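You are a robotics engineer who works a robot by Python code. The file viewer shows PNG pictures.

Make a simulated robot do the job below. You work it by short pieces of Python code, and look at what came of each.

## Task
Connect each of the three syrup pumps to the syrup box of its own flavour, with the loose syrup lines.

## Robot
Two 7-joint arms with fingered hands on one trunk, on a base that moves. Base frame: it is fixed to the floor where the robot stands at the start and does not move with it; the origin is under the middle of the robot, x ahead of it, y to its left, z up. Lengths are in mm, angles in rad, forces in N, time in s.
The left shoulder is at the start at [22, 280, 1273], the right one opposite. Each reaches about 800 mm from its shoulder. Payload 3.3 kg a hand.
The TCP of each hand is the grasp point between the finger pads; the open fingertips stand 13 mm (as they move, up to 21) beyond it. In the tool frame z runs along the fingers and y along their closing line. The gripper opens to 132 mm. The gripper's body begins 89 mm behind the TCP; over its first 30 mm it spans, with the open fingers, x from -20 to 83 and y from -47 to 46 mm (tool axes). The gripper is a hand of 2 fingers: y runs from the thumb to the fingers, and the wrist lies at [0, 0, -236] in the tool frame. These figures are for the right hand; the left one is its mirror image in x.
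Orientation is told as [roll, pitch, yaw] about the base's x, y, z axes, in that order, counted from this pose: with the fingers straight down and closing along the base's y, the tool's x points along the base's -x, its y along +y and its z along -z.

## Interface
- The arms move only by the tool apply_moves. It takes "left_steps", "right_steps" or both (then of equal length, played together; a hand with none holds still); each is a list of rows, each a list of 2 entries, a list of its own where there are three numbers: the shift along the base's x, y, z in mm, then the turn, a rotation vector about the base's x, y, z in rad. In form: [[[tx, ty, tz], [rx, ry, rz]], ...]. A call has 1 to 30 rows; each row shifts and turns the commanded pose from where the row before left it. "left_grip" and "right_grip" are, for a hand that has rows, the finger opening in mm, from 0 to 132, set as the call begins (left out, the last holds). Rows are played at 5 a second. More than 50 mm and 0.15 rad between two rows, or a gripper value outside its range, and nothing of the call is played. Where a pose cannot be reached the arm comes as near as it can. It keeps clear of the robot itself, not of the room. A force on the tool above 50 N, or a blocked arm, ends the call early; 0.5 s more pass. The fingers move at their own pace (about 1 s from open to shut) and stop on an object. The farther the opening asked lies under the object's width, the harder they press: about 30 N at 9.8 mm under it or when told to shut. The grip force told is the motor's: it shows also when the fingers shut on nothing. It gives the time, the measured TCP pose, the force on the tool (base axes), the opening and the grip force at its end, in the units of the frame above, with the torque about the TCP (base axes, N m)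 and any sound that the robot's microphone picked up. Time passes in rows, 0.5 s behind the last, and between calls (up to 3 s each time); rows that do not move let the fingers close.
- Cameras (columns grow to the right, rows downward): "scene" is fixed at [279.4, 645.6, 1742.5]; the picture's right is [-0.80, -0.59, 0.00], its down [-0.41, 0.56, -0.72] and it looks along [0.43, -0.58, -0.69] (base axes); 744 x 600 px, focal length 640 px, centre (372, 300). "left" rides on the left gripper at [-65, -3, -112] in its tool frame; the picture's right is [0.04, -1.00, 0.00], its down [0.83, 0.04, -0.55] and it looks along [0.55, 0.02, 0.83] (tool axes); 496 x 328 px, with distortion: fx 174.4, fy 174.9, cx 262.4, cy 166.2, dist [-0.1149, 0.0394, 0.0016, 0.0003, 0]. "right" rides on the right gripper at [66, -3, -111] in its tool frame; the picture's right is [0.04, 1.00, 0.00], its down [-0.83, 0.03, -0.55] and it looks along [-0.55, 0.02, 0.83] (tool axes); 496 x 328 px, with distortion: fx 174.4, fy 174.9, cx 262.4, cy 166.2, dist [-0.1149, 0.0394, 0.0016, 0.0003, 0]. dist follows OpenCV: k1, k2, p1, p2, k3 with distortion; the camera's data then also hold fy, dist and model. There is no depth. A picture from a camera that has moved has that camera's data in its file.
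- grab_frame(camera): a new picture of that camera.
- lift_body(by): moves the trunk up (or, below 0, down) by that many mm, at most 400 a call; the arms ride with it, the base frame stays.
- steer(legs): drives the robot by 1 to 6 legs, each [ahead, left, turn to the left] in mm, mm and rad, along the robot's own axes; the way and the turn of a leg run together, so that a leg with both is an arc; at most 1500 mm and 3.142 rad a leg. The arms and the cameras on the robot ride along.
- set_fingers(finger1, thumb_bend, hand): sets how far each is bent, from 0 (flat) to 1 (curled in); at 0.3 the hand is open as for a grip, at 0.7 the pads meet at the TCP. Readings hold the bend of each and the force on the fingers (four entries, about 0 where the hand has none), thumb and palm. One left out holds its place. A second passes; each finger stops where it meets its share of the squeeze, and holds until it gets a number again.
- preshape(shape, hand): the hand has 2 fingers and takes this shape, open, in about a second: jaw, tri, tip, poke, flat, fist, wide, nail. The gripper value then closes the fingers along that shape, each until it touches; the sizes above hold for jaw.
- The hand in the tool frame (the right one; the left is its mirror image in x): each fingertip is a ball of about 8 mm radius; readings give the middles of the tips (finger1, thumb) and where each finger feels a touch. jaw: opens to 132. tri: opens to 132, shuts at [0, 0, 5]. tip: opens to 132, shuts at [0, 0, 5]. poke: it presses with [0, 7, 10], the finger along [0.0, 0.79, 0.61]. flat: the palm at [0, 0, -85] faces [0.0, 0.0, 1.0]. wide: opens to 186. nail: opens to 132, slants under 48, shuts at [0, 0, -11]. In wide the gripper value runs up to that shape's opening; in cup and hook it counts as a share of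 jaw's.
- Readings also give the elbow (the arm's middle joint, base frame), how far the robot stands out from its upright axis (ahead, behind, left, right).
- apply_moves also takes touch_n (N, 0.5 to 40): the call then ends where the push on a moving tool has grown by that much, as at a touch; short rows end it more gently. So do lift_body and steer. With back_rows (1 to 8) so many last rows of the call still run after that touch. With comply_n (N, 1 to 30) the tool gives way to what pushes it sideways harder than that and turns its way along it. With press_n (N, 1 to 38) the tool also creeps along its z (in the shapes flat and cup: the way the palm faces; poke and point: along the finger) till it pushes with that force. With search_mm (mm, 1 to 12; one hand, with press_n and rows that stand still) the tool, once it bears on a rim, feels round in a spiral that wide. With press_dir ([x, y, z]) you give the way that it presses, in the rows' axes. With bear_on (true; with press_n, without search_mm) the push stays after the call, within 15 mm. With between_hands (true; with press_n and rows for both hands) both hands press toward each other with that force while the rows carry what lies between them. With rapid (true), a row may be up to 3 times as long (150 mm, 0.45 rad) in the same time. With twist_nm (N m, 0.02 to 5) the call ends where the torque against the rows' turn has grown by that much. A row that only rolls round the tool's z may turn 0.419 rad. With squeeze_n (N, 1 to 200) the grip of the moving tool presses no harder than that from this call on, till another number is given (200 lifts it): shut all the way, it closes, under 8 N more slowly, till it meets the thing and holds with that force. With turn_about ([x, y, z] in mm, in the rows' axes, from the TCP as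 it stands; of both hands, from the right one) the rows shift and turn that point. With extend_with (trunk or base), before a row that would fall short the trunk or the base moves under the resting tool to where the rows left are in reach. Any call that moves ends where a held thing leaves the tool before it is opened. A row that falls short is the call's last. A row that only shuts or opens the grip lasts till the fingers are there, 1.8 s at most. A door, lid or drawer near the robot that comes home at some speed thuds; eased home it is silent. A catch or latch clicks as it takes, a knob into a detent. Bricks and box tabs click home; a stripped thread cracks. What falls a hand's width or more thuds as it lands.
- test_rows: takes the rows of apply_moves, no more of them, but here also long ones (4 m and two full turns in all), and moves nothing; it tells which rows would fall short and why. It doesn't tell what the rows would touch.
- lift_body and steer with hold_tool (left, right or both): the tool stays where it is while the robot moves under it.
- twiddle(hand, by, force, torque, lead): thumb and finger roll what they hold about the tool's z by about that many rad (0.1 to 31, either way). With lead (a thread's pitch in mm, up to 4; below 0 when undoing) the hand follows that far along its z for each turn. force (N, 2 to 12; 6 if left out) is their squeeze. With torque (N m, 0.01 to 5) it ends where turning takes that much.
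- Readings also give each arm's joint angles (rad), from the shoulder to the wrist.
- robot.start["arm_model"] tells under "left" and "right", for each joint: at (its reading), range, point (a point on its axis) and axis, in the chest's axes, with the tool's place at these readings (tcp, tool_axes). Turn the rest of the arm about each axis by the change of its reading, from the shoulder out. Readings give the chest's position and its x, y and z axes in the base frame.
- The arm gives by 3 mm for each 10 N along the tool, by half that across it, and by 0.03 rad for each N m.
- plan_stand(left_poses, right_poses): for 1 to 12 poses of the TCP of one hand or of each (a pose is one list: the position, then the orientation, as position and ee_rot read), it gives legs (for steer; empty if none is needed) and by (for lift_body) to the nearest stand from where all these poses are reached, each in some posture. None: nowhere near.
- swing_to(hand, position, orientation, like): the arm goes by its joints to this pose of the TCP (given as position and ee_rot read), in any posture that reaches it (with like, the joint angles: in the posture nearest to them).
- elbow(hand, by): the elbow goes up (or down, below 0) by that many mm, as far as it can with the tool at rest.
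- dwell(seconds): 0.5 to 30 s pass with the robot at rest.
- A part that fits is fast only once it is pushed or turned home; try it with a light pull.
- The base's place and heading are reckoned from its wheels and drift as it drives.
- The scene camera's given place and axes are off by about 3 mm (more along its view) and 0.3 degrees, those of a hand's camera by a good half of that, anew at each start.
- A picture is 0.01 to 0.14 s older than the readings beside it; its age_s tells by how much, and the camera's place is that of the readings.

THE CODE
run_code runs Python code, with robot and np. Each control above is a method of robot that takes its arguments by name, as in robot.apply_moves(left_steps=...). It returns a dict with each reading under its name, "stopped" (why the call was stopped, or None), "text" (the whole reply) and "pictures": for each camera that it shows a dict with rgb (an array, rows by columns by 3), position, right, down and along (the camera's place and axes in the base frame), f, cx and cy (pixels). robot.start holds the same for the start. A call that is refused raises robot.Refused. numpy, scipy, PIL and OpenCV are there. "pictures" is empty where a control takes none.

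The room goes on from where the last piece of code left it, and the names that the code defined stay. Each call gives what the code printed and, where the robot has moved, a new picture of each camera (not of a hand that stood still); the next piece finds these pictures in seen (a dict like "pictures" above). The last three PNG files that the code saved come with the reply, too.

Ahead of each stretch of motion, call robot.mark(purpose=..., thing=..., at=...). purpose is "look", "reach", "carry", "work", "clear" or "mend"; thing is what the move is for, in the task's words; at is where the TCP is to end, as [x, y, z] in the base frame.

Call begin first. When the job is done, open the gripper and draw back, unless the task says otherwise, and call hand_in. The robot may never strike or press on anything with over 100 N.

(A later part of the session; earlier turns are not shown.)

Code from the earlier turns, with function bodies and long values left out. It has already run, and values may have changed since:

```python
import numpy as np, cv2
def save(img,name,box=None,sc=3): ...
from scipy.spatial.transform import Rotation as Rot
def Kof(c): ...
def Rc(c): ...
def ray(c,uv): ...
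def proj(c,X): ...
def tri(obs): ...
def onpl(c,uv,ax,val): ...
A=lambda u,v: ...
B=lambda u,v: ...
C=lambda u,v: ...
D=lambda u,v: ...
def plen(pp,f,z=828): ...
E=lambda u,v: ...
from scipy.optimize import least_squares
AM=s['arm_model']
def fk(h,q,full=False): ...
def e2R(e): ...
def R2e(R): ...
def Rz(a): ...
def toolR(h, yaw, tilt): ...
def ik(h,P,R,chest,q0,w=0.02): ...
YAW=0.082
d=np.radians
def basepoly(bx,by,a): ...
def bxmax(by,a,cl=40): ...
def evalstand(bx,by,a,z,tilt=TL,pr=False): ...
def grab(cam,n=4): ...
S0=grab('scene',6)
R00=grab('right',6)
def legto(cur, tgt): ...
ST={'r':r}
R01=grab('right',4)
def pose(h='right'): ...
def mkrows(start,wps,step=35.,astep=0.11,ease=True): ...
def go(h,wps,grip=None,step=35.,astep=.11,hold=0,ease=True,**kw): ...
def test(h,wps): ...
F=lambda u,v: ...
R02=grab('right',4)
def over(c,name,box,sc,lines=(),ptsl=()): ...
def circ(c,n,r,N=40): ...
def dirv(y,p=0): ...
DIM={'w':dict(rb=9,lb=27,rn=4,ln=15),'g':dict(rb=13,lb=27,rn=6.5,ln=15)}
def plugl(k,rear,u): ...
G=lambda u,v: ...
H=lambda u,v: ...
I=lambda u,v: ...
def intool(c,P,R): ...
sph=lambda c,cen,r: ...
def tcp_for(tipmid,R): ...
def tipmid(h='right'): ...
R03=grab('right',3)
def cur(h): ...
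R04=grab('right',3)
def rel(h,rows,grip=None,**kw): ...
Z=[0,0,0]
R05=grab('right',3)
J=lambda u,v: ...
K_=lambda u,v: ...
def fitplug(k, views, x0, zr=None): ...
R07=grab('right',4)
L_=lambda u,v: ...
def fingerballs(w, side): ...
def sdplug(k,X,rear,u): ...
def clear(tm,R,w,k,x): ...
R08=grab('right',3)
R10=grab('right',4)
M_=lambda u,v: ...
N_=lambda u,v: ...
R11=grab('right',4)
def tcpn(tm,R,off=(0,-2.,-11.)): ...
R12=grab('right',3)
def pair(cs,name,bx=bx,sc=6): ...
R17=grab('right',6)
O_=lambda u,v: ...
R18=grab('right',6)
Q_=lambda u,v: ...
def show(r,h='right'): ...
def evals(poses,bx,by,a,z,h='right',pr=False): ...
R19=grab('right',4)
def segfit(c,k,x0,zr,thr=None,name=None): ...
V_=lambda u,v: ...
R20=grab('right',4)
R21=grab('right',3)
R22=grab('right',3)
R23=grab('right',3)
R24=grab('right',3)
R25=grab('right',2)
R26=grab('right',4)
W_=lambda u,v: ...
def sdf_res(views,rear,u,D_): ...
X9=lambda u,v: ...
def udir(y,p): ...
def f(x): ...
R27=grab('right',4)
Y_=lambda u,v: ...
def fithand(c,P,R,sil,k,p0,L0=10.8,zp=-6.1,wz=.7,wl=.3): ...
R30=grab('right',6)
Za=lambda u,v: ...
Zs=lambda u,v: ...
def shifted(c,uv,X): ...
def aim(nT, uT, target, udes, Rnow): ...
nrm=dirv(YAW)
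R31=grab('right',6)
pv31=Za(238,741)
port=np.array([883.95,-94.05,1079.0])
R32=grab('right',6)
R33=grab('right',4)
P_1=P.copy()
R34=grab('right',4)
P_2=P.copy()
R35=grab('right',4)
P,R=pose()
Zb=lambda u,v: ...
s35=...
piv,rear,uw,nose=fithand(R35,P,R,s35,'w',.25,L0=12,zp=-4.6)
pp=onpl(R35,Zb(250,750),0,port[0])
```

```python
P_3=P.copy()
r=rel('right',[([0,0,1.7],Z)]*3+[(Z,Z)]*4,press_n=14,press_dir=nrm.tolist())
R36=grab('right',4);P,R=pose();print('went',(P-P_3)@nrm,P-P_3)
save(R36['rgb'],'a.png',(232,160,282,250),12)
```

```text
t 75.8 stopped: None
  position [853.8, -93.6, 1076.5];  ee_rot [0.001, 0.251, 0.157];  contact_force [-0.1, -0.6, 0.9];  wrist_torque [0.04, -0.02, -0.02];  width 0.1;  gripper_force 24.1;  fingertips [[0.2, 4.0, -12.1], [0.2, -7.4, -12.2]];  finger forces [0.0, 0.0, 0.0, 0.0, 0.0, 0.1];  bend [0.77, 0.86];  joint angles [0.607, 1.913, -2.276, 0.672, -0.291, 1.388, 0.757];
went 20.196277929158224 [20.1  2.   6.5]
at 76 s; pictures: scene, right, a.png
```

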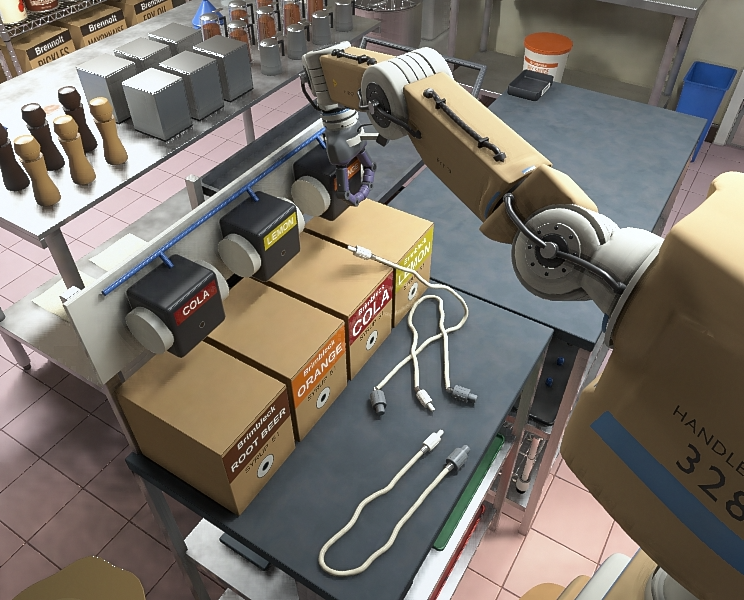

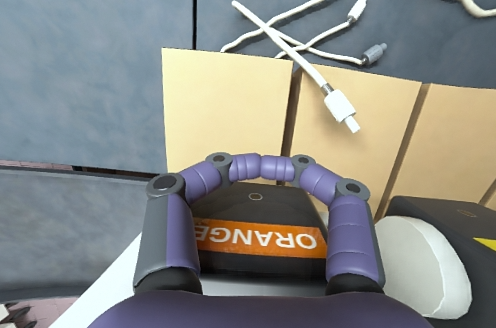

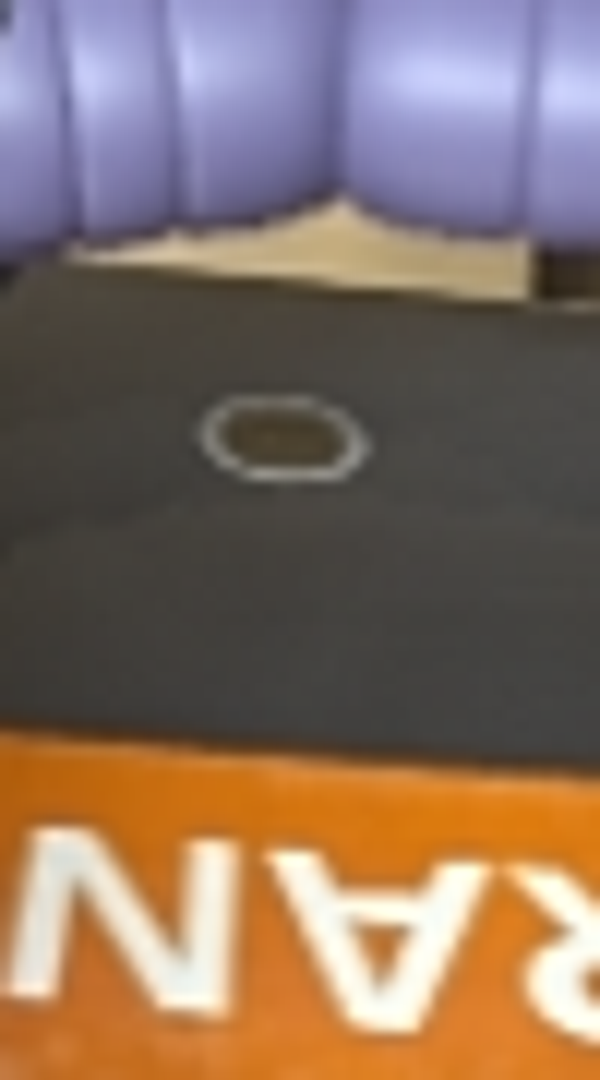

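```python
R36=grab('right',4);S36=grab('scene',6);P,R=pose()
rec={'R33':(R33,[831.7,-96.2,1063.9],[0.001,0.25,0.159],(232+243/12-.5,170+712/12-.5)),'R34':(R34,[833.8,-95.7,1061.3],[0.001,0.251,0.158],(232+246/12-.5,170+722/12-.5)),
'R35':(R35,[833.7,-95.6,1070.0],[0.003,0.253,0.157],Zb(250,748)),'R36':(R36,P,R2e(R),Zb(285,439)),'R32':(R32,[825.7,-96.2,1065.9],[0.002,0.25,0.159],(237+337/24-.5,210+578/24-.5))}
for k,(c,Pk,ek,uv) in rec.items():
    Rk=e2R(ek);Pk=np.array(Pk);print(k,'cam in tool',intool(c,Pk,Rk)['position'],'port at x=884',onpl(c,uv,0,884))
    o,v=ray(c,uv);pv=Pk+Rk@[0,-1,-4.4]
    for L in (49,52):
        b=(o-pv)@v;t=-b+np.sqrt(b*b-((o-pv)@(o-pv)-L*L));X=o+t*v;print('   L',L,X,'pitch',np.degrees(np.arcsin((X-pv)[2]/L)).round(1))
print(*tri([(R26,W_(431,866)),(R27,Y_(375,1036)),(R30,Za(234,1009)),(R31,pv31)]+[(v[0],v[3]) for v in rec.values()]))
save(R36['rgb'],'a.png',(220,0,400,150),6);save(S36['rgb'],'b.png',(330,220,500,430),5)
```

```text
R33 cam in tool [  66.53   -3.42 -112.13] port at x=884 [ 884.    -94.7  1080.83]
   L 49 [ 877.12  -95.55 1089.29] pitch 25.5
   L 52 [ 882.99  -94.83 1082.08] pitch 15.5
R34 cam in tool [  67.47   -2.84 -109.99] port at x=884 [ 884.    -93.92 1078.07]
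   L 49 [ 881.41  -94.24 1081.24] pitch 18.7
   L 52 [ 885.96  -93.68 1075.67] pitch 11.2
R35 cam in tool [  66.04   -3.39 -111.94] port at x=884 [ 884.    -94.49 1080.92]
   L 49 [ 883.32  -94.58 1081.83] pitch 8.9
   L 52 [ 886.81  -94.15 1077.16] pitch 3.2
R36 cam in tool [  67.92   -2.95 -110.91] port at x=884 [ 884.    -93.31 1077.69]
   L 49 [ 896.53  -91.59 1054.85] pitch -31.9
   L 52 [ 898.16  -91.36 1051.87] pitch -33.8
R32 cam in tool [  65.31   -3.04 -110.79] port at x=884 [ 884.    -94.39 1080.53]
code63:9: RuntimeWarning: invalid value encountered in sqrt
  b=(o-pv)@v;t=-b+np.sqrt(b*b-((o-pv)@(o-pv)-L*L));X=o+t*v;print('   L',L,X,'pitch',np.degrees(np.arcsin((X-pv)[2]/L)).round(1))
   L 49 [nan nan nan] pitch nan
   L 52 [ 874.    -95.54 1092.21] pitch 25.1
[ 884.48  -94.06 1078.85] [0.61 0.63 0.39 0.41 1.01 0.87 0.91 1.2  0.76]
at 76 s; pictures: a.png, b.png
```

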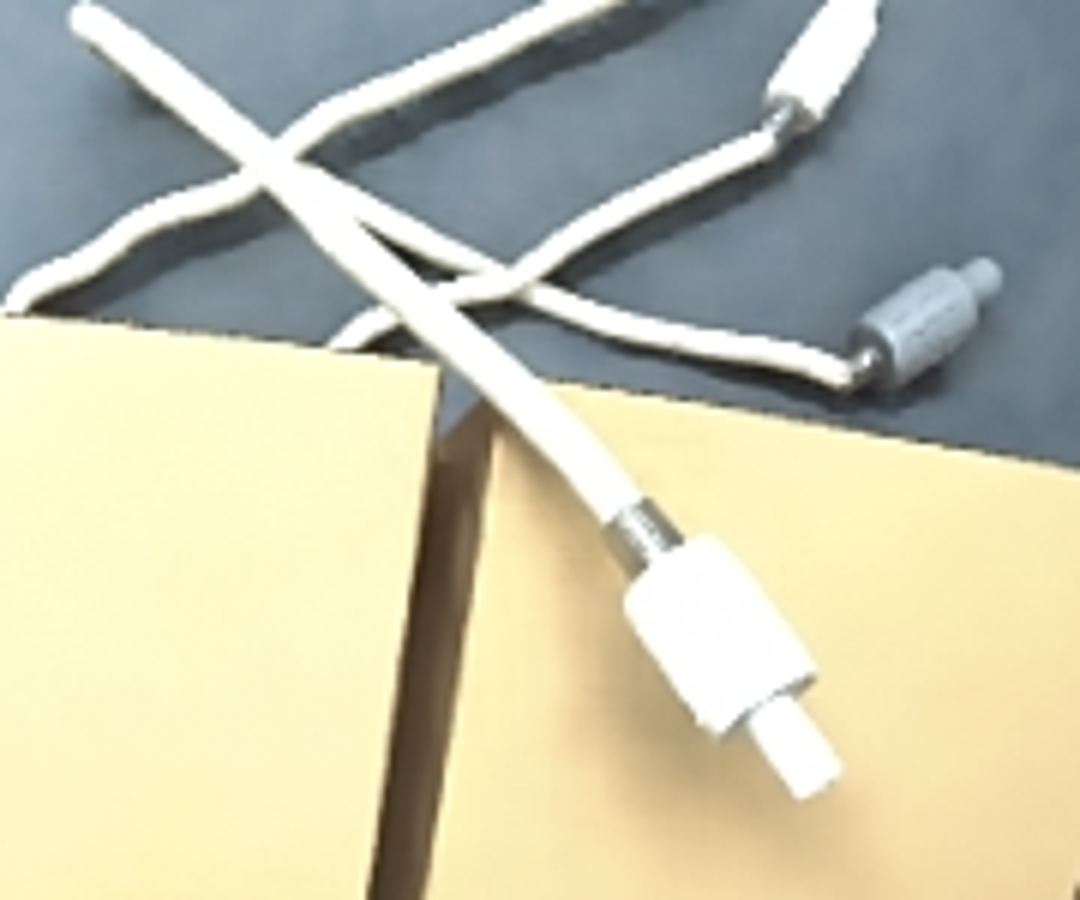

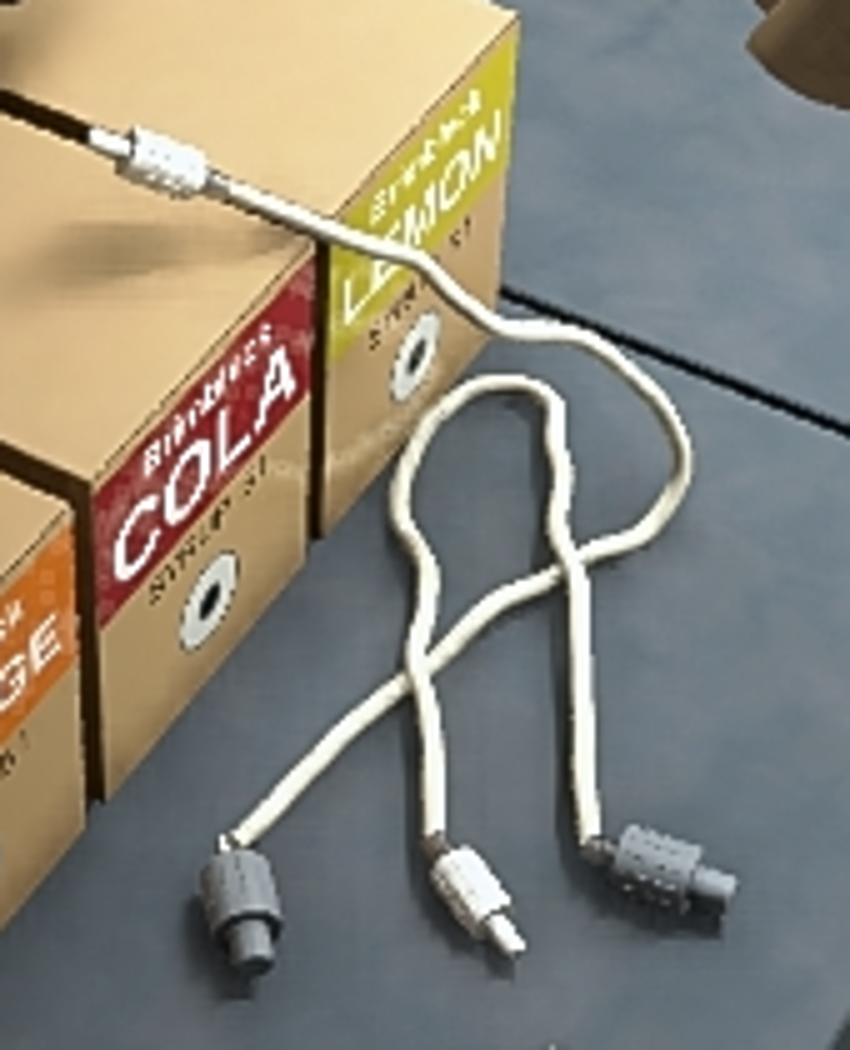

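```python
from scipy.ndimage import map_coordinates
side=np.array([-np.sin(YAW),np.cos(YAW),0]);up=np.array([0,0,1.])
def rect(c,X,half,res=.25):
    g=np.arange(-half,half+1e-6,res);a,b=np.meshgrid(g,g)
    uv=proj(c,(X+a[...,None]*side+b[...,None]*up).reshape(-1,3))
    G_=c['rgb'].astype(float).mean(2) if 'g' not in c else c['g']
    return map_coordinates(G_,[uv[:,1],uv[:,0]],order=1,cval=np.nan).reshape(a.shape),g
def findport(c,X,kind,search=10):
    q=Rc(c)@(X-c['position'])
    if q[2]<40 or np.hypot(q[0],q[1])/q[2]>1.7: return None
    rt=20 if kind=='b' else 8
    im,g=rect(c,X,rt+search)
    if np.isnan(im).any(): return None
    t=np.arange(-rt,rt+1e-6,.25);rr=np.hypot(*np.meshgrid(t,t))
    T=np.where(rr<7.3,0,np.where(rr<17.5,1,.65)) if kind=='b' else np.where(rr<4.6,0.1,np.where(rr<5.6,1,.25))
    T=cv2.GaussianBlur(T.astype(np.float32),(0,0),max(1.5,.5*q[2]/c['f']/.25))
    M=cv2.matchTemplate(im.astype(np.float32),T,cv2.TM_CCOEFF_NORMED);j,i=np.unravel_index(M.argmax(),M.shape)
    Y=X+(i*.25-search)*side+(j*.25-search)*up
    return proj(c,Y)[0],float(M.max())
PORT={'bL':np.array([768,-158,865.]),'bC':np.array([754.5,-.5,865]),'bO':np.array([742,155,865.]),'bR':np.array([730,311,865.]),'pO':np.array([885,-102.5,1078.]),'pL':np.array([870,87,1078.]),'pC':np.array([855,276,1078.])}
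views={'0':[R00],'A':[R01,R02,R03,R04,R05,R07,R08,R10,R11,R12,R17,R18,R19,R20,R22,R23],'B':[R24,R25,R26,R27,R30,R31,R36],'S':[S0]}
OBS=[]
for gname,cs in views.items():
    for c in cs:
        for k,X in PORT.items():
            o=findport(c,X+({'B':[0,6,0],'S':[3,-2,0]}.get(gname,[0,0,0])),k[0],12 if k[0]=='b' else 9)
            if o and o[1]>(.85 if k[0]=='b' else .55): OBS.append((gname,c,k,o[0],o[1]))
from collections import Counter
print(Counter((o[0],o[2]) for o in OBS))
keys=list(PORT)
def corr(c,g,x):
    q=dict(c);Rm=Rc(c);pos=np.array(c['position'],float)
    e=x[21:27] if g!='S' else x[27:33]
    pos=pos+Rm.T@e[:3];Rm=Rot.from_rotvec(e[3:]).as_matrix()@Rm
    if g in ('0','A'):
        t=x[33:37] if g=='0' else x[37:41];Q=Rz(t[3]);pos=Q@(pos-[750,0,0])+[750,0,0]+t[:3];Rm=Rm@Q.T
    q['position']=pos;q['right'],q['down'],q['along']=Rm;return q
def fres(x):
    out=[]
    for g,c,k,uv,sc in OBS:
        X=x[3*keys.index(k):][:3];q=corr(c,g,x);o,v=ray(q,uv);e=X-o;dist=e@v;e=e-dist*v
        out+=list(e/(0.9+dist*.003 if g!='S' else .6))
    PP=x[:21].reshape(7,3)
    out+=list(x[21:24]/1.5)+list(x[24:27]/.004)+list(x[27:30]/8)+list(x[30:33]/.012)+list(x[33:37]/[8,8,1.5,.015])+list(x[37:41]/[8,8,1.5,.015])
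    out+=list((PP[:4,2]-PP[:4,2].mean())/.3)+list((PP[4:,2]-PP[4:,2].mean())/.3)+list((PP[4]+PP[6]-2*PP[5])/.5)
    return np.array(out)
o=least_squares(fres,np.r_[np.concatenate([PORT[k] for k in keys]),np.zeros(20)],loss='soft_l1',x_scale=np.r_[np.ones(21),[1,1,1,.003,.003,.003]*2,[1,1,1,.003]*2]);XB=o.x
for i,k in enumerate(keys): print(k,XB[3*i:3*i+3])
print('hand',XB[21:24],np.degrees(XB[24:27]),'scene',XB[27:30],np.degrees(XB[30:33]),'drift0',XB[33:36],np.degrees(XB[36]),'driftA',XB[37:40],np.degrees(XB[40]))
e=np.linalg.norm(o.fun[:3*len(OBS)].reshape(-1,3),axis=1);print(np.median(e),[(OBS[i][0],OBS[i][2],e[i].round(1)) for i in np.where(e>2.2)[0]])
```

```text
Counter({('A', 'bO'): 12, ('A', 'bR'): 7, ('A', 'bC'): 4, ('B', 'pO'): 4, ('A', 'pC'): 3, ('A', 'bL'): 2, ('A', 'pL'): 2, ('B', 'bO'): 2, ('0', 'bL'): 1, ('0', 'bC'): 1, ('0', 'bO'): 1, ('0', 'pO'): 1, ('0', 'pL'): 1, ('B', 'bL'): 1, ('B', 'pL'): 1, ('S', 'bL'): 1, ('S', 'bC'): 1, ('S', 'bO'): 1, ('S', 'bR'): 1, ('S', 'pO'): 1, ('S', 'pL'): 1, ('S', 'pC'): 1})
bL [ 767.67 -148.53  865.96]
bC [754.81   6.74 865.95]
bO [741.95 162.03 865.99]
bR [729.05 317.3  865.94]
pO [ 884.06  -93.98 1078.15]
pL [ 868.28   94.95 1078.12]
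pC [ 852.56  283.91 1078.14]
hand [-0.09  0.08  1.57] [ 0.1  -0.04 -0.22] scene [-0.77  1.07 -2.57] [0.29 0.07 0.29] drift0 [2.19 7.66 0.23] 0.28553921419989564 driftA [0.55 5.48 0.3 ] 0.18713748715017808
0.2856502625659039 []
at 76 s; pictures: none, as the robot has not moved
```

```python
PORT={k:XB[3*i:3*i+3].copy() for i,k in enumerate(keys)};YAW=.0827;nrm=dirv(YAW)
cS=lambda c:corr(c,'S',XB)
cH=lambda c:corr(c,'B',XB)
def fitfree(k,views,x0,zr=None):
    def f(x):
        u=dirv(x[3],x[4]);res=sdf_res(views,x[:3],u,DIM[k])
        return res if zr is None else np.r_[res,x[2]+13*u[2]-zr,x[4]*3]
    o=least_squares(f,x0,x_scale=[1,1,1,.03,.03]);x=o.x;print('rear',x[:3],'yaw,pitch',np.degrees(x[3:]),'rms',np.sqrt(np.mean(o.fun**2)).round(2));return x
a_=lambda u,v:(220+u/6-.5,v/6-.5)
b_=lambda u,v:(330+u/5-.5,220+v/5-.5)
rear,e1=tri([(cH(R36),a_(668,565)),(cS(S36),b_(203,178))]);nose,e2=tri([(cH(R36),a_(822,785)),(cS(S36),b_(91,135))]);print(rear,nose,e1,e2,np.linalg.norm(nose-rear))
u=(nose-rear)/np.linalg.norm(nose-rear)
sh=[a_(*p) for p in [(623,598),(655,660),(698,725),(722,737),(817,680),(770,605),(722,543),(775,765),(803,800),(843,772),(815,730)]]
ss=[b_(*p) for p in [(90,128),(89,141),(110,151),(112,132),(137,128),(170,140),(203,155),(122,170),(150,183),(188,197)]]
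xw=fitfree('w',[(cH(R36),sh),(cS(S36),ss)],np.r_[rear,np.arctan2(u[1],u[0]),np.arcsin(u[2])])
over(cS(S36),'b.png',(340,235,390,275),18,plugl('w',xw[:3],dirv(*xw[3:])));over(cH(R36),'a.png',(300,70,380,145),10,plugl('w',xw[:3],dirv(*xw[3:])))
```

```text
[ 791.23  -37.13 1022.11] [ 819.68  -11.65 1044.02] [0.19 0.19] [0.24 0.24] 44.029989884844845
rear [ 793.48  -36.01 1022.5 ] yaw,pitch [42.43 32.  ] rms 0.66
at 76 s; pictures: b.png, a.png
```

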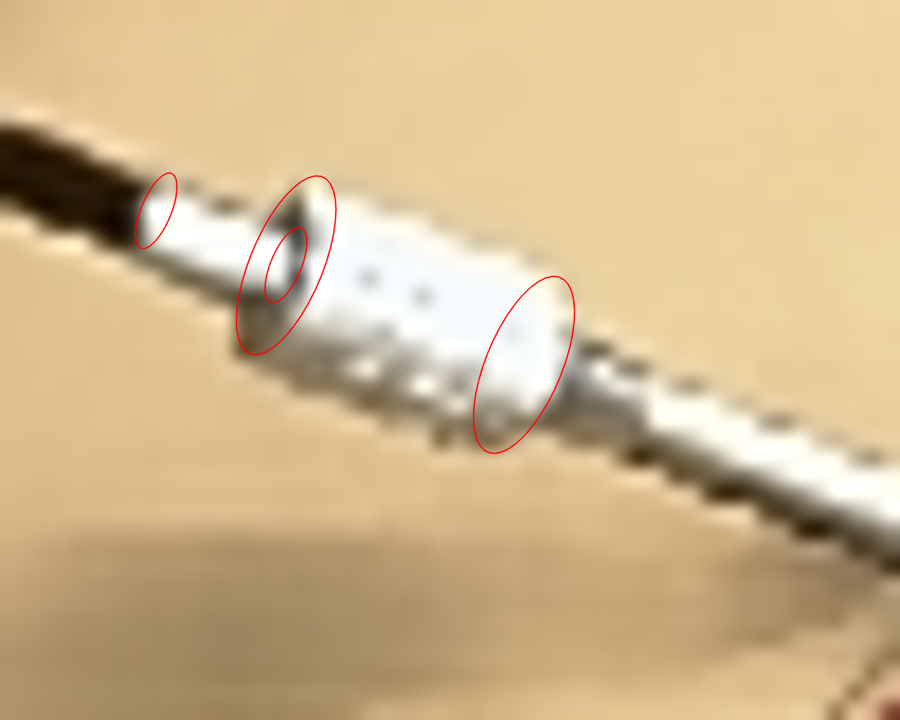

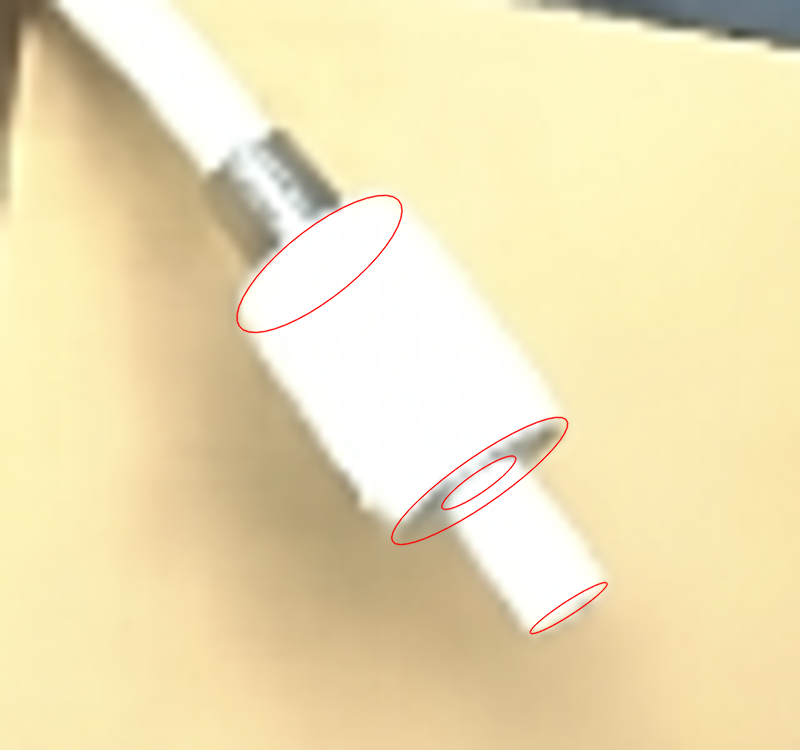

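```python
uw=dirv(d(42),d(31.5));rearw=np.array([792.6,-36.4,1022.3]);g=rearw+12*uw
Rg=toolR('right',d(42),d(45))
robot.mark(purpose='mend',thing='white plug of the first line: take its body from over the cola box',at=g.tolist())
back=(np.array([795,-90,1085.]),toolR('right',d(18),d(10)))
test('right',[back,(g-40*Rg[:,2],Rg),(g,Rg),(np.array([840,-97,1078.]),toolR('right',YAW,d(13))),(np.array([870,-95,1078.]),toolR('right',YAW,d(13)))])
r=go('right',[back],step=25)
r=robot.preshape(shape='jaw',hand='right');ST['r']=r
r=go('right',[(g-32*Rg[:,2],Rg)],grip=32,step=20,astep=.12,squeeze_n=200)
R37=grab('right',4);S37=grab('scene',4);P,R=pose()
over(cH(R37),'a.png',(210,90,320,200),9,plugl('w',rearw,uw)+[sph(cH(R37),P+R@np.array(t),8) for t in ST['r']['right_fingertips']])
```

```text
right hand would fall short: row 2, 3 (row 2: joint 2, 3 at its end (1 is at the shoulder); short by 13.0 mm and 0.192 rad; another posture of the arm reaches the last pose; with extend_with the robot looks for a place from which the rows are in reach)
right fingertips at the last pose, as now bent (base frame): [[865.0, -92.0, 1090.0], [866.0, -103.0, 1090.0]]
t 77.6 stopped: None
  position [795.2, -89.5, 1084.5];  ee_rot [-0.001, -0.178, 0.315];  contact_force [0.3, -0.5, 0.4];  wrist_torque [-0.01, -0.02, -0.02];  width 0.1;  gripper_force 25.2;  fingertips [[0.2, 4.0, -12.1], [0.2, -7.4, -12.2]];  finger forces [0.0, 0.0, 0.0, 0.1, 0.1, 0.0];  bend [0.77, 0.86];  joint angles [0.63, 2.546, -2.058, 1.679, -0.199, 0.55, 0.557];
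t 80.4 stopped: None
  position [785.9, -53.9, 1058.5];  ee_rot [0.028, -0.653, 0.633];  contact_force [-0.3, -0.3, -0.5];  wrist_torque [0.01, 0.0, -0.02];  width 36.8;  gripper_force 2.6;  fingertips [[0.6, 24.2, 5.5], [-0.2, -27.7, 6.1]];  finger forces [0.0, 0.0, 0.1, 0.0, 0.0, 0.0];  bend [0.6, 0.58];  joint angles [0.836, 2.569, -2.555, 1.796, 0.59, 0.342, 0.215];
  > right hand out of reach, approached as far as the arm can: row 7 (row 7: joint 2, 3 at its end (1 is at the shoulder); short by 7.0 mm and 0.087 rad)
at 80 s; pictures: scene, right, a.png
```

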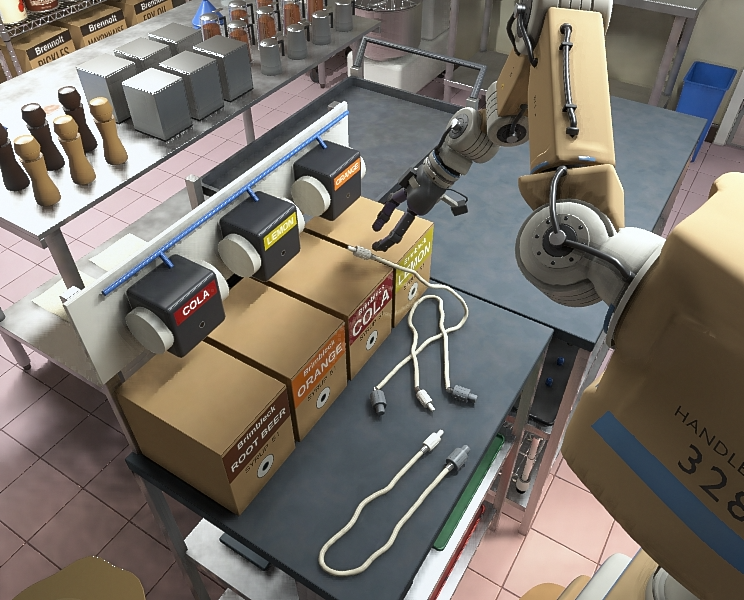

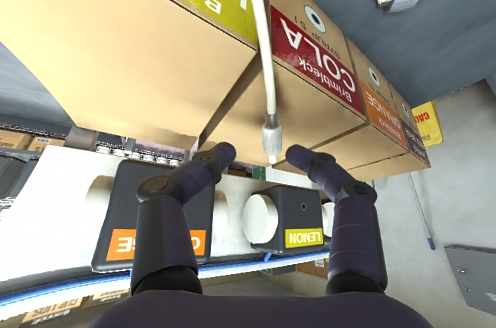

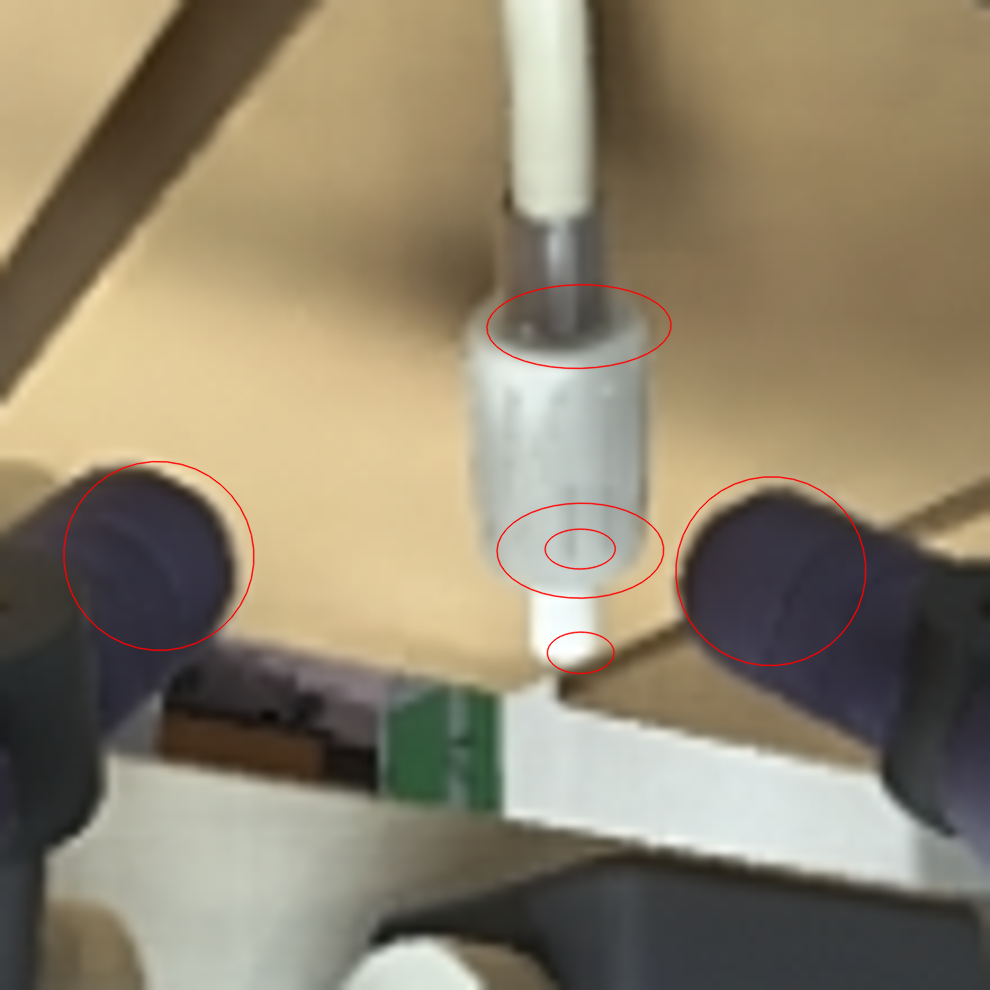

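```python
print(robot.test_rows(right_steps=[[Z,Z]])['text']);print([P+R@np.array(t) for t in ST['r']['right_fingertips']])
def manifold(Pw,Rw,h='right'):
    r=ST['r'];Ca=np.array(r['chest axes']).T;ch=np.array(r['chest position']);Pl=Ca.T@(np.array(Pw)-ch);Rl=Ca.T@Rw
    lo,hi=np.array(AM[h]['range']).T;q=np.array(r[h+'_joint angles']);out=[]
    for sg in (1,-1):
        qq=q.copy()
        for j1 in q[0]+sg*np.arange(0,1.7,.3):
            def f(v):
                p,T=fk(h,np.r_[j1,v]);return np.r_[(p-Pl)/100,Rot.from_matrix(T@Rl.T).as_rotvec()]
            o=least_squares(f,qq[1:],max_nfev=30);qq=np.r_[j1,o.x]
            if o.cost<1e-6: out.append((qq.copy(),np.min(np.minimum(qq-lo,hi-qq)),Ca@fk(h,qq,True)[2][3]+ch))
    for a in sorted(out,key=lambda a:a[0][0]): print(a[0],round(a[1],2),a[2].round())
manifold(g,toolR('right',d(42),d(42)))
```

```text
every row is in reach
right fingertips at the last pose, as now bent (base frame): [[774.0, -31.0, 1055.0], [806.0, -73.0, 1054.0]]
[array([ 773.48,  -32.82, 1054.31]), array([ 805.67,  -73.52, 1053.16])]
[ 0.84  2.21 -2.91  1.68  1.12  0.14  0.31] -0.35 [ 624.  -51. 1420.]
[ 0.84  2.21 -2.91  1.68  1.12  0.14  0.31] -0.35 [ 624.  -51. 1420.]
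[ 1.14  2.69 -2.39  1.77  0.23  0.35 -0.06] -0.13 [ 517. -131. 1416.]
[ 1.44  2.9  -2.02  1.77 -0.38  0.34 -0.33] -0.33 [ 463. -160. 1353.]
[ 1.74  2.97 -1.69  1.72 -0.89  0.23 -0.55] -0.41 [ 445. -160. 1279.]
[ 2.04  2.95 -1.35  1.63 -1.33  0.03 -0.72] -0.38 [ 455. -137. 1208.]
[ 2.34  2.81 -0.97  1.51 -1.78 -0.29 -0.84] -0.31 [ 496.  -93. 1154.]
at 80 s; pictures: scene
```

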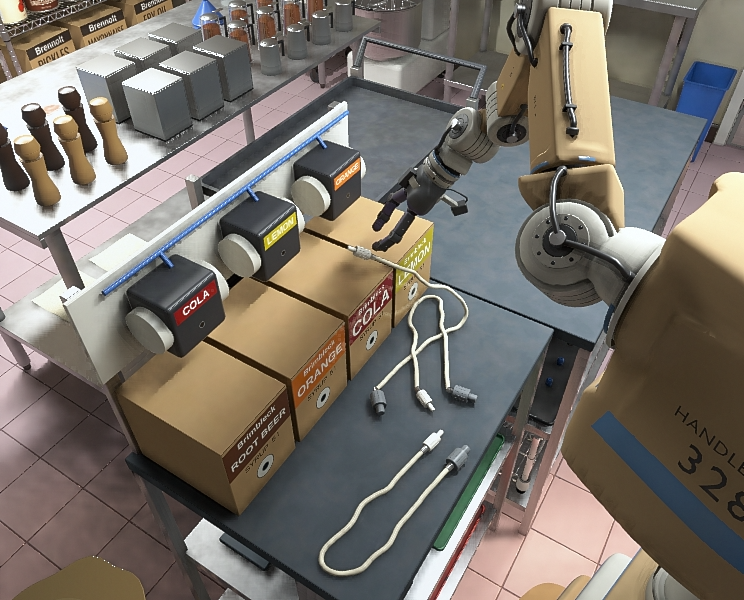

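```python
c_=lambda u,v:(210+u/9-.5,90+v/9-.5)
s37=[c_(*p) for p in [(468,345),(470,420),(478,520),(495,565),(525,586),(605,588),(635,565),(648,500),(651,400),(646,330),(530,620),(535,652),(565,669),(594,652),(600,615),(485,310),(630,308)]]
xw=fitfree('w',[(cH(R36),sh),(cS(S36),ss),(cH(R37),s37)],xw)
uw=dirv(*xw[3:]);g=xw[:3]+13*uw
perp=np.cross(np.cross(uw,[0,0,1.]),uw);perp/=np.linalg.norm(perp)   # up, square to the plug
Rg=toolR('right',d(40),d(35))
Pg=g-4.5*perp-Rg@[0,-.5,5];print(g,Pg)
test('right',[(Pg,Rg)])
```

```text
rear [ 793.97  -36.94 1022.37] yaw,pitch [42.74 31.22] rms 0.8
[ 802.14  -29.4  1029.11] [ 801.33  -29.28 1029.36]
every row is in reach
right fingertips at the last pose, as now bent (base frame): [[788.0, -7.0, 1026.0], [822.0, -47.0, 1026.0]]
at 80 s; pictures: scene
```

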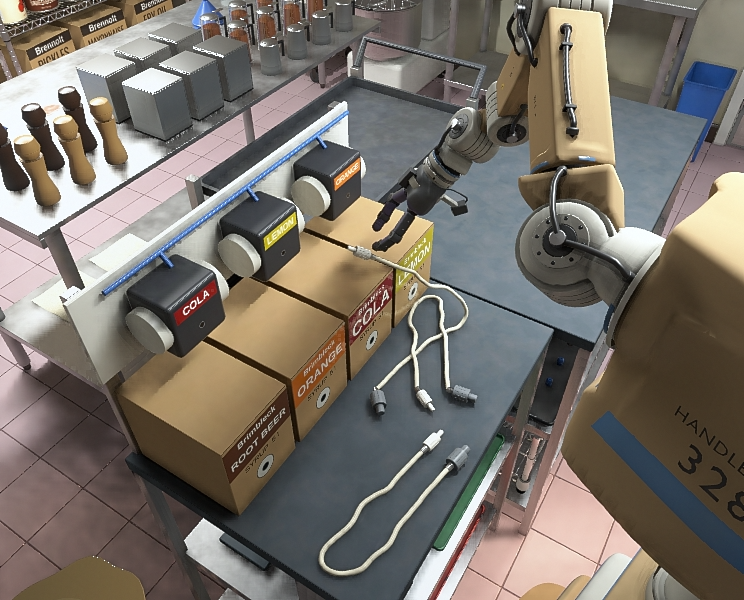

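```python
r=go('right',[(Pg-12*Rg[:,2],Rg),(Pg,Rg)],step=12,hold=1)
R38=grab('right',3)
r=rel('right',[(Z,Z)]*4,grip=0,squeeze_n=10)
R39=grab('right',3);P,R=pose()
pair([R38,R39],'a.png',(222,120,302,210),8)
```

```text
t 81.8 stopped: None
  position [801.5, -27.7, 1030.0];  ee_rot [0.004, -0.616, 0.695];  contact_force [-0.1, 0.7, 0.0];  wrist_torque [0.01, 0.02, 0.01];  width 31.6;  gripper_force 0.1;  fingertips [[0.2, 24.3, 4.8], [0.0, -23.4, 5.1]];  finger forces [0.0, 0.0, 0.0, 0.1, 0.0, 0.1];  bend [0.61, 0.61];  joint angles [0.845, 2.459, -2.515, 1.784, 0.541, 0.265, 0.204];
t 83.5 stopped: None
  position [801.9, -27.9, 1029.5];  ee_rot [0.003, -0.616, 0.695];  contact_force [0.4, -0.9, -0.8];  wrist_torque [0.0, -0.02, -0.06];  width 15.4;  gripper_force 10.0;  fingertips [[-0.7, 15.4, 4.0], [0.3, -12.2, 3.7]];  touch [[-1.6, 11.0, 3.0], [-0.4, -6.7, 1.5]];  finger forces [7.8, 0.0, 0.1, 0.0, 7.5, 0.0];  bend [0.66, 0.67];  joint angles [0.846, 2.457, -2.515, 1.782, 0.541, 0.264, 0.204];
at 84 s; pictures: scene, right, a.png
```

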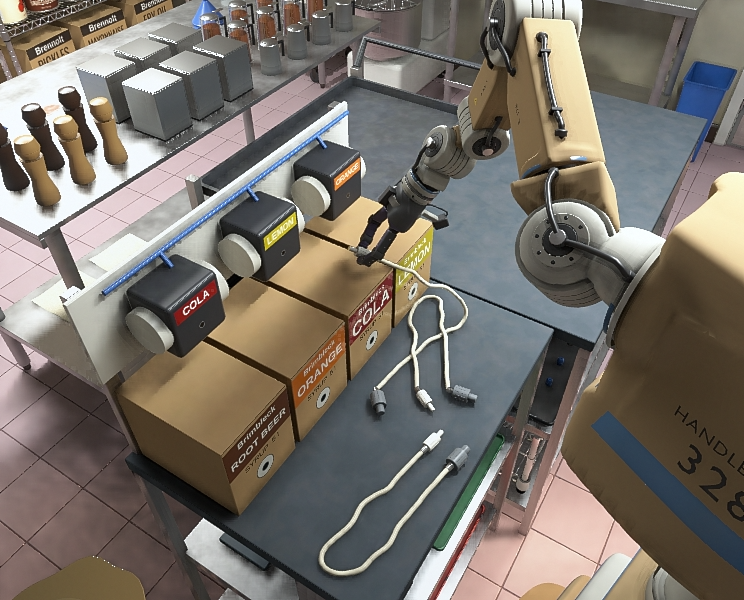

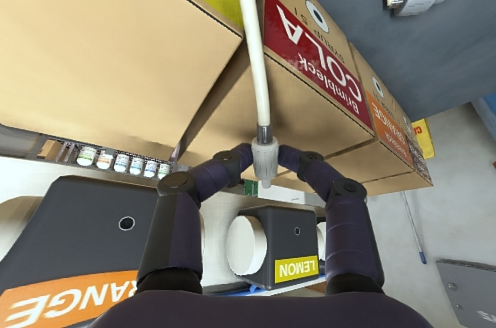

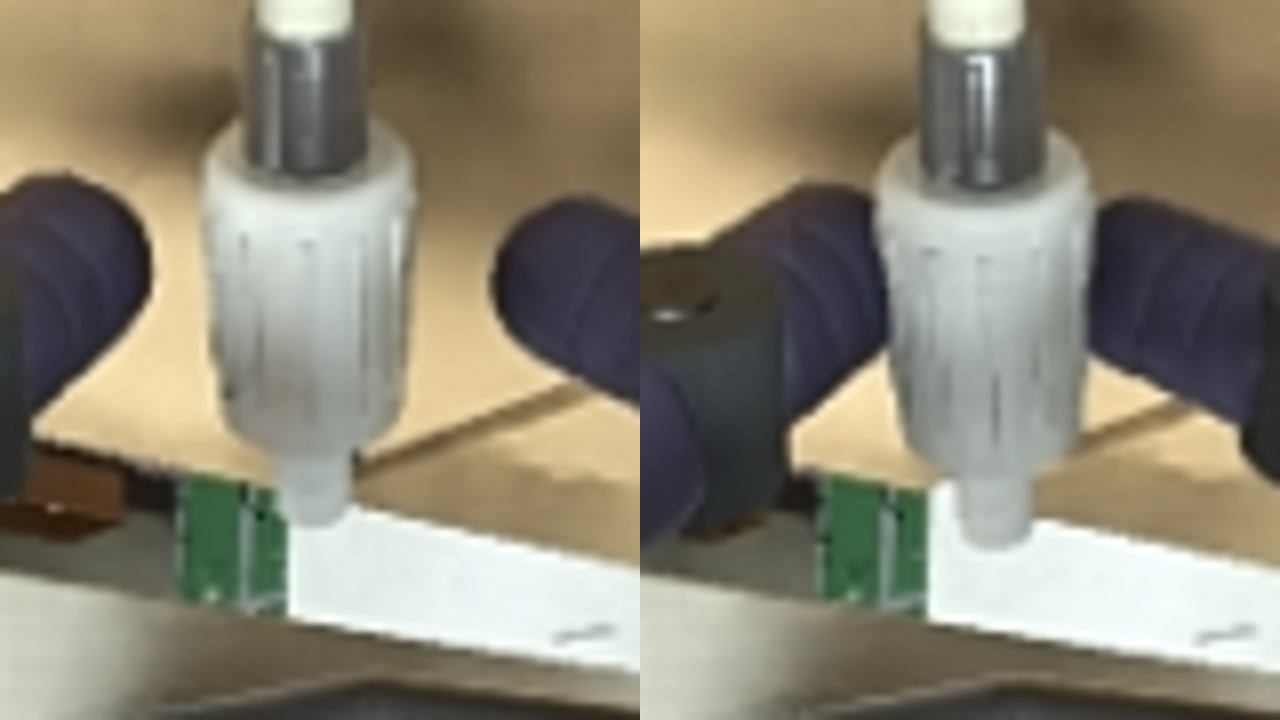

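```python
r=rel('right',[(Z,Z)]*2,grip=0,squeeze_n=22)
R40=grab('right',3)
robot.mark(purpose='carry',thing='white plug of the first line to the orange pump',at=[870,-95,1078])
Rq=toolR('right',d(28),d(17))
r=go('right',[(np.array([803,-45,1030.]),Rq)],step=12,astep=.1)
R41=grab('right',3);P,R=pose()
pair([R39,R40,R41],'a.png',(232,120,292,210),7)
```

```text
t 84.1 stopped: None
  position [801.9, -27.9, 1029.5];  ee_rot [0.003, -0.616, 0.695];  contact_force [-0.7, 0.5, -0.7];  wrist_torque [0.02, 0.01, 0.01];  width 14.8;  gripper_force 21.9;  fingertips [[0.1, 14.9, 4.5], [0.4, -10.6, 4.4]];  touch [[-0.3, 10.7, 1.7], [-0.4, -5.8, 1.6]];  finger forces [18.3, 0.0, 0.0, 0.1, 17.5, 0.0];  bend [0.66, 0.67];  joint angles [0.846, 2.457, -2.515, 1.782, 0.541, 0.264, 0.204];
t 85.5 stopped: None
  position [802.7, -45.4, 1031.1];  ee_rot [-0.006, -0.293, 0.491];  contact_force [0.0, -0.3, 0.0];  wrist_torque [-0.01, -0.04, 0.01];  width 14.9;  gripper_force 21.9;  fingertips [[0.1, 14.9, 4.5], [-0.2, -11.1, 2.9]];  touch [[0.0, 11.0, 2.0], [0.0, -6.3, 0.8]];  finger forces [18.0, 0.0, 0.0, 0.0, 17.5, 0.0];  bend [0.66, 0.67];  joint angles [0.524, 2.354, -2.246, 1.772, 0.269, 0.305, 0.576];
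at 86 s; pictures: scene, right, a.png
```

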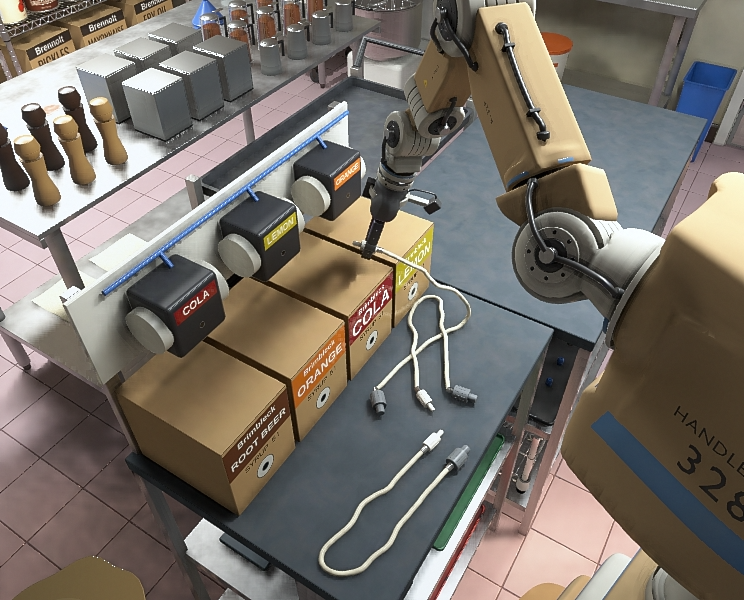

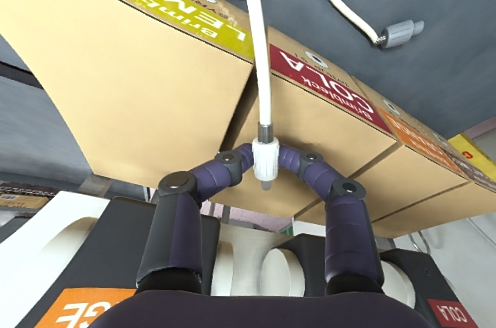

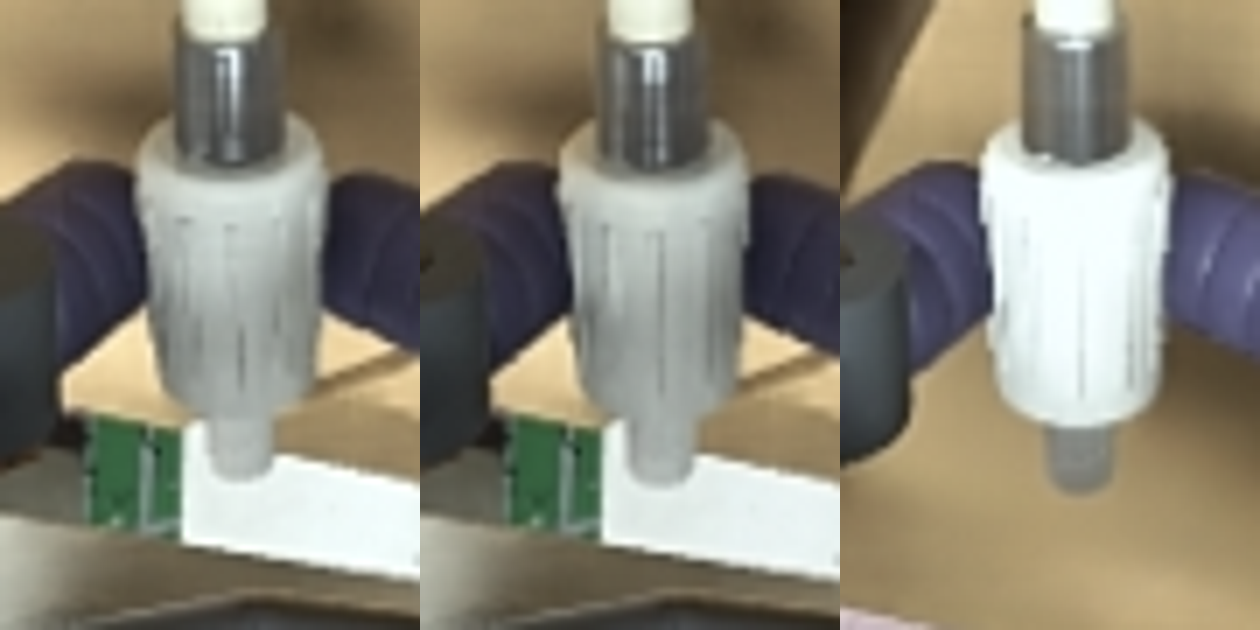

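```python
CAMT=np.array([66.5,-3.1,-111.2])
def camnom(c,P,R):
    # hand camera at its mean place on the tool, so that plug and port share one frame
    q=dict(c);q['position']=P+R@CAMT
    for k in ('right','down','along'): q[k]=R@np.array(CT0[k])
    return cH(q)
cs=[(R21,[686.1,10.4,823.6],[0.002,-0.003,0.792])]+[(v[0],v[1],v[2]) for v in rec.values()]+[(R41,P,R2e(R))]
ts=[intool(c,np.array(p),e2R(e)) for c,p,e in cs]
Rm=Rot.from_matrix([Rc(t).T for t in ts]).mean().as_matrix().T;CT0=dict(right=Rm[0],down=Rm[1],along=Rm[2]);print(np.mean([t['position'] for t in ts],0),Rm)
d_=lambda u,v:(232+(u-840)/7-.5,120+v/7-.5)
s41=[d_(*p) for p in [(981,170),(983,250),(988,350),(1000,402),(1035,424),(1122,424),(1155,402),(1164,340),(1168,250),(1171,165),(1160,132),(1000,130),(1045,450),(1052,484),(1079,496),(1105,484),(1113,450)]]
c=camnom(R41,P,R)
piv,rear,uw,nose=fithand(c,P,R,s41,'w',0,L0=-13,zp=0,wl=.02)
over(c,'a.png',(232,120,292,210),10,plugl('w',rear,uw))
nT=R.T@(nose-P);uT=R.T@uw
Pt,Rt=aim(nT,uT,PORT['pO']-15*nrm,dirv(YAW,d(-1.5)),R);print(Pt,np.degrees(R2e(Rt)))
test('right',[(Pt,Rt),(Pt+32*nrm,Rt)])
```

```text
[  66.23   -2.92 -111.16] [[ 0.04  1.   -0.  ]
 [-0.83  0.03 -0.55]
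 [-0.55  0.02  0.83]]
pivot(tool) [ 1.84 -1.13] L -14.1 rel yaw,pitch [3.17 2.24] world yaw,pitch [31.5  18.98] nose [ 823.63  -30.39 1041.08] rms 0.57
[ 841.81  -99.35 1077.79] [-1.52  3.66  1.51]
every row is in reach
right fingertips at the last pose, as now bent (base frame): [[874.0, -81.0, 1073.0], [874.0, -107.0, 1074.0]]
at 86 s; pictures: scene, a.png
```

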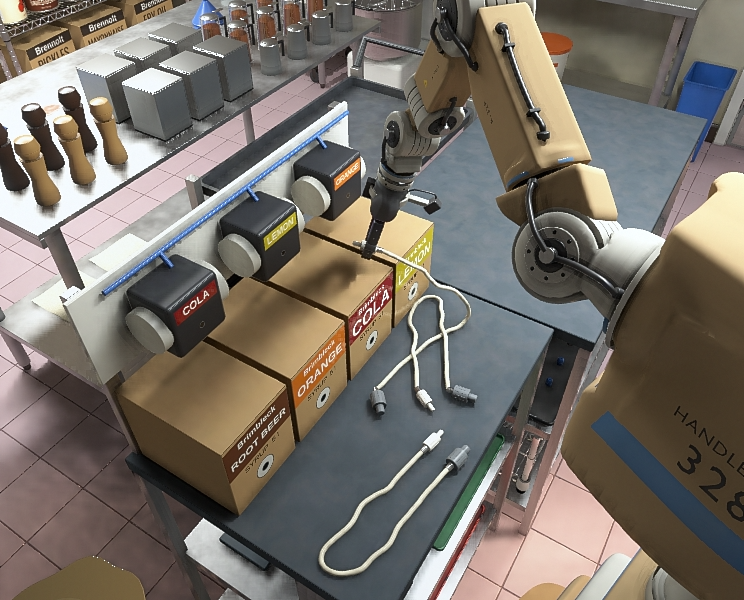

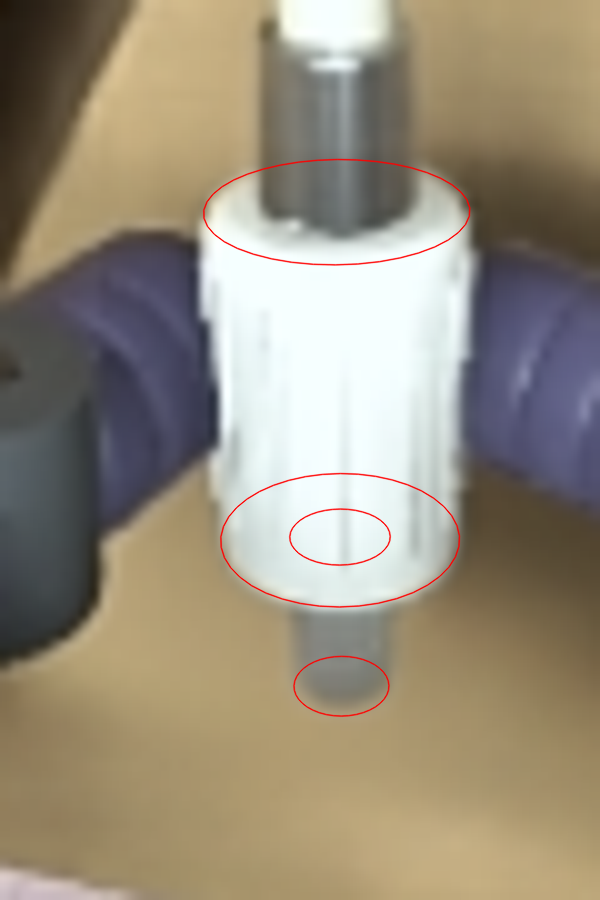

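```python
e_=lambda u,v:(222+u/8-.5,120+v/8-.5)
s38=[e_(*p) for p in [(203,180),(207,260),(214,360),(226,418),(250,442),(278,454),(352,454),(385,438),(403,405),(411,320),(416,240),(417,170),(405,143),(375,120),(215,145),(238,122),(279,480),(286,514),(315,528),(342,516),(352,480)]]
f_=lambda u,v:(300+u/10-.5,70+v/10-.5)
def f(x):
    D_=dict(rb=x[5],lb=x[6],rn=x[7],ln=x[8]);u=dirv(x[3],x[4])
    return np.r_[sdf_res([(cH(R36),sh)],x[:3]+x[9:12],u,D_),sdf_res([(cS(S36),ss)],x[:3]+x[18:21],u,D_)*.4,sdf_res([(cH(R37),s37)],x[:3]+x[12:15],u,D_),sdf_res([(cH(R38),s38)],x[:3]+x[15:18],u,D_),x[9:21]*.25]
o=least_squares(f,np.r_[xw,9.15,27,3.85,14.5,np.zeros(12)],x_scale=np.r_[1,1,1,.03,.03,np.ones(16)]);x=o.x;print(x[:3],np.degrees(x[3:5]),x[5:9],x[9:],np.sqrt(np.mean(o.fun**2)))
DIM['w']=dict(zip(('rb','lb','rn','ln'),x[5:9]))
piv,rear,uw,nose=fithand(c,P,R,s41,'w',0,L0=-13,zp=0,wl=.02,wz=.3)
over(c,'a.png',(232,120,292,210),10,plugl('w',rear,uw))
P38=np.array([801.5,-27.7,1030.0]);R38t=e2R([0.004,-0.616,0.695])
_=fithand(camnom(R38,P38,R38t),P38,R38t,s38,'w',0,L0=-13,zp=0,wl=.02,wz=.3)
```

```text
[ 793.27  -37.49 1022.76] [42.81 29.41] [ 9.14 27.1   3.73 14.87] [-0.25  0.15  1.81  0.48 -0.66  0.03 -0.61  0.24 -1.6   0.38  0.27 -0.24] 0.24397647284889776
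pivot(tool) [ 1.8  -4.19] L -15.4 rel yaw,pitch [ 3.2  -2.66] world yaw,pitch [31.41 14.08] nose [ 822.74  -30.94 1041.56] rms 0.42
pivot(tool) [-1.67 -0.57] L -15.9 rel yaw,pitch [ 2.61 -7.28] world yaw,pitch [42.79 27.98] nose [ 819.2   -13.57 1042.68] rms 0.13
at 86 s; pictures: a.png
```

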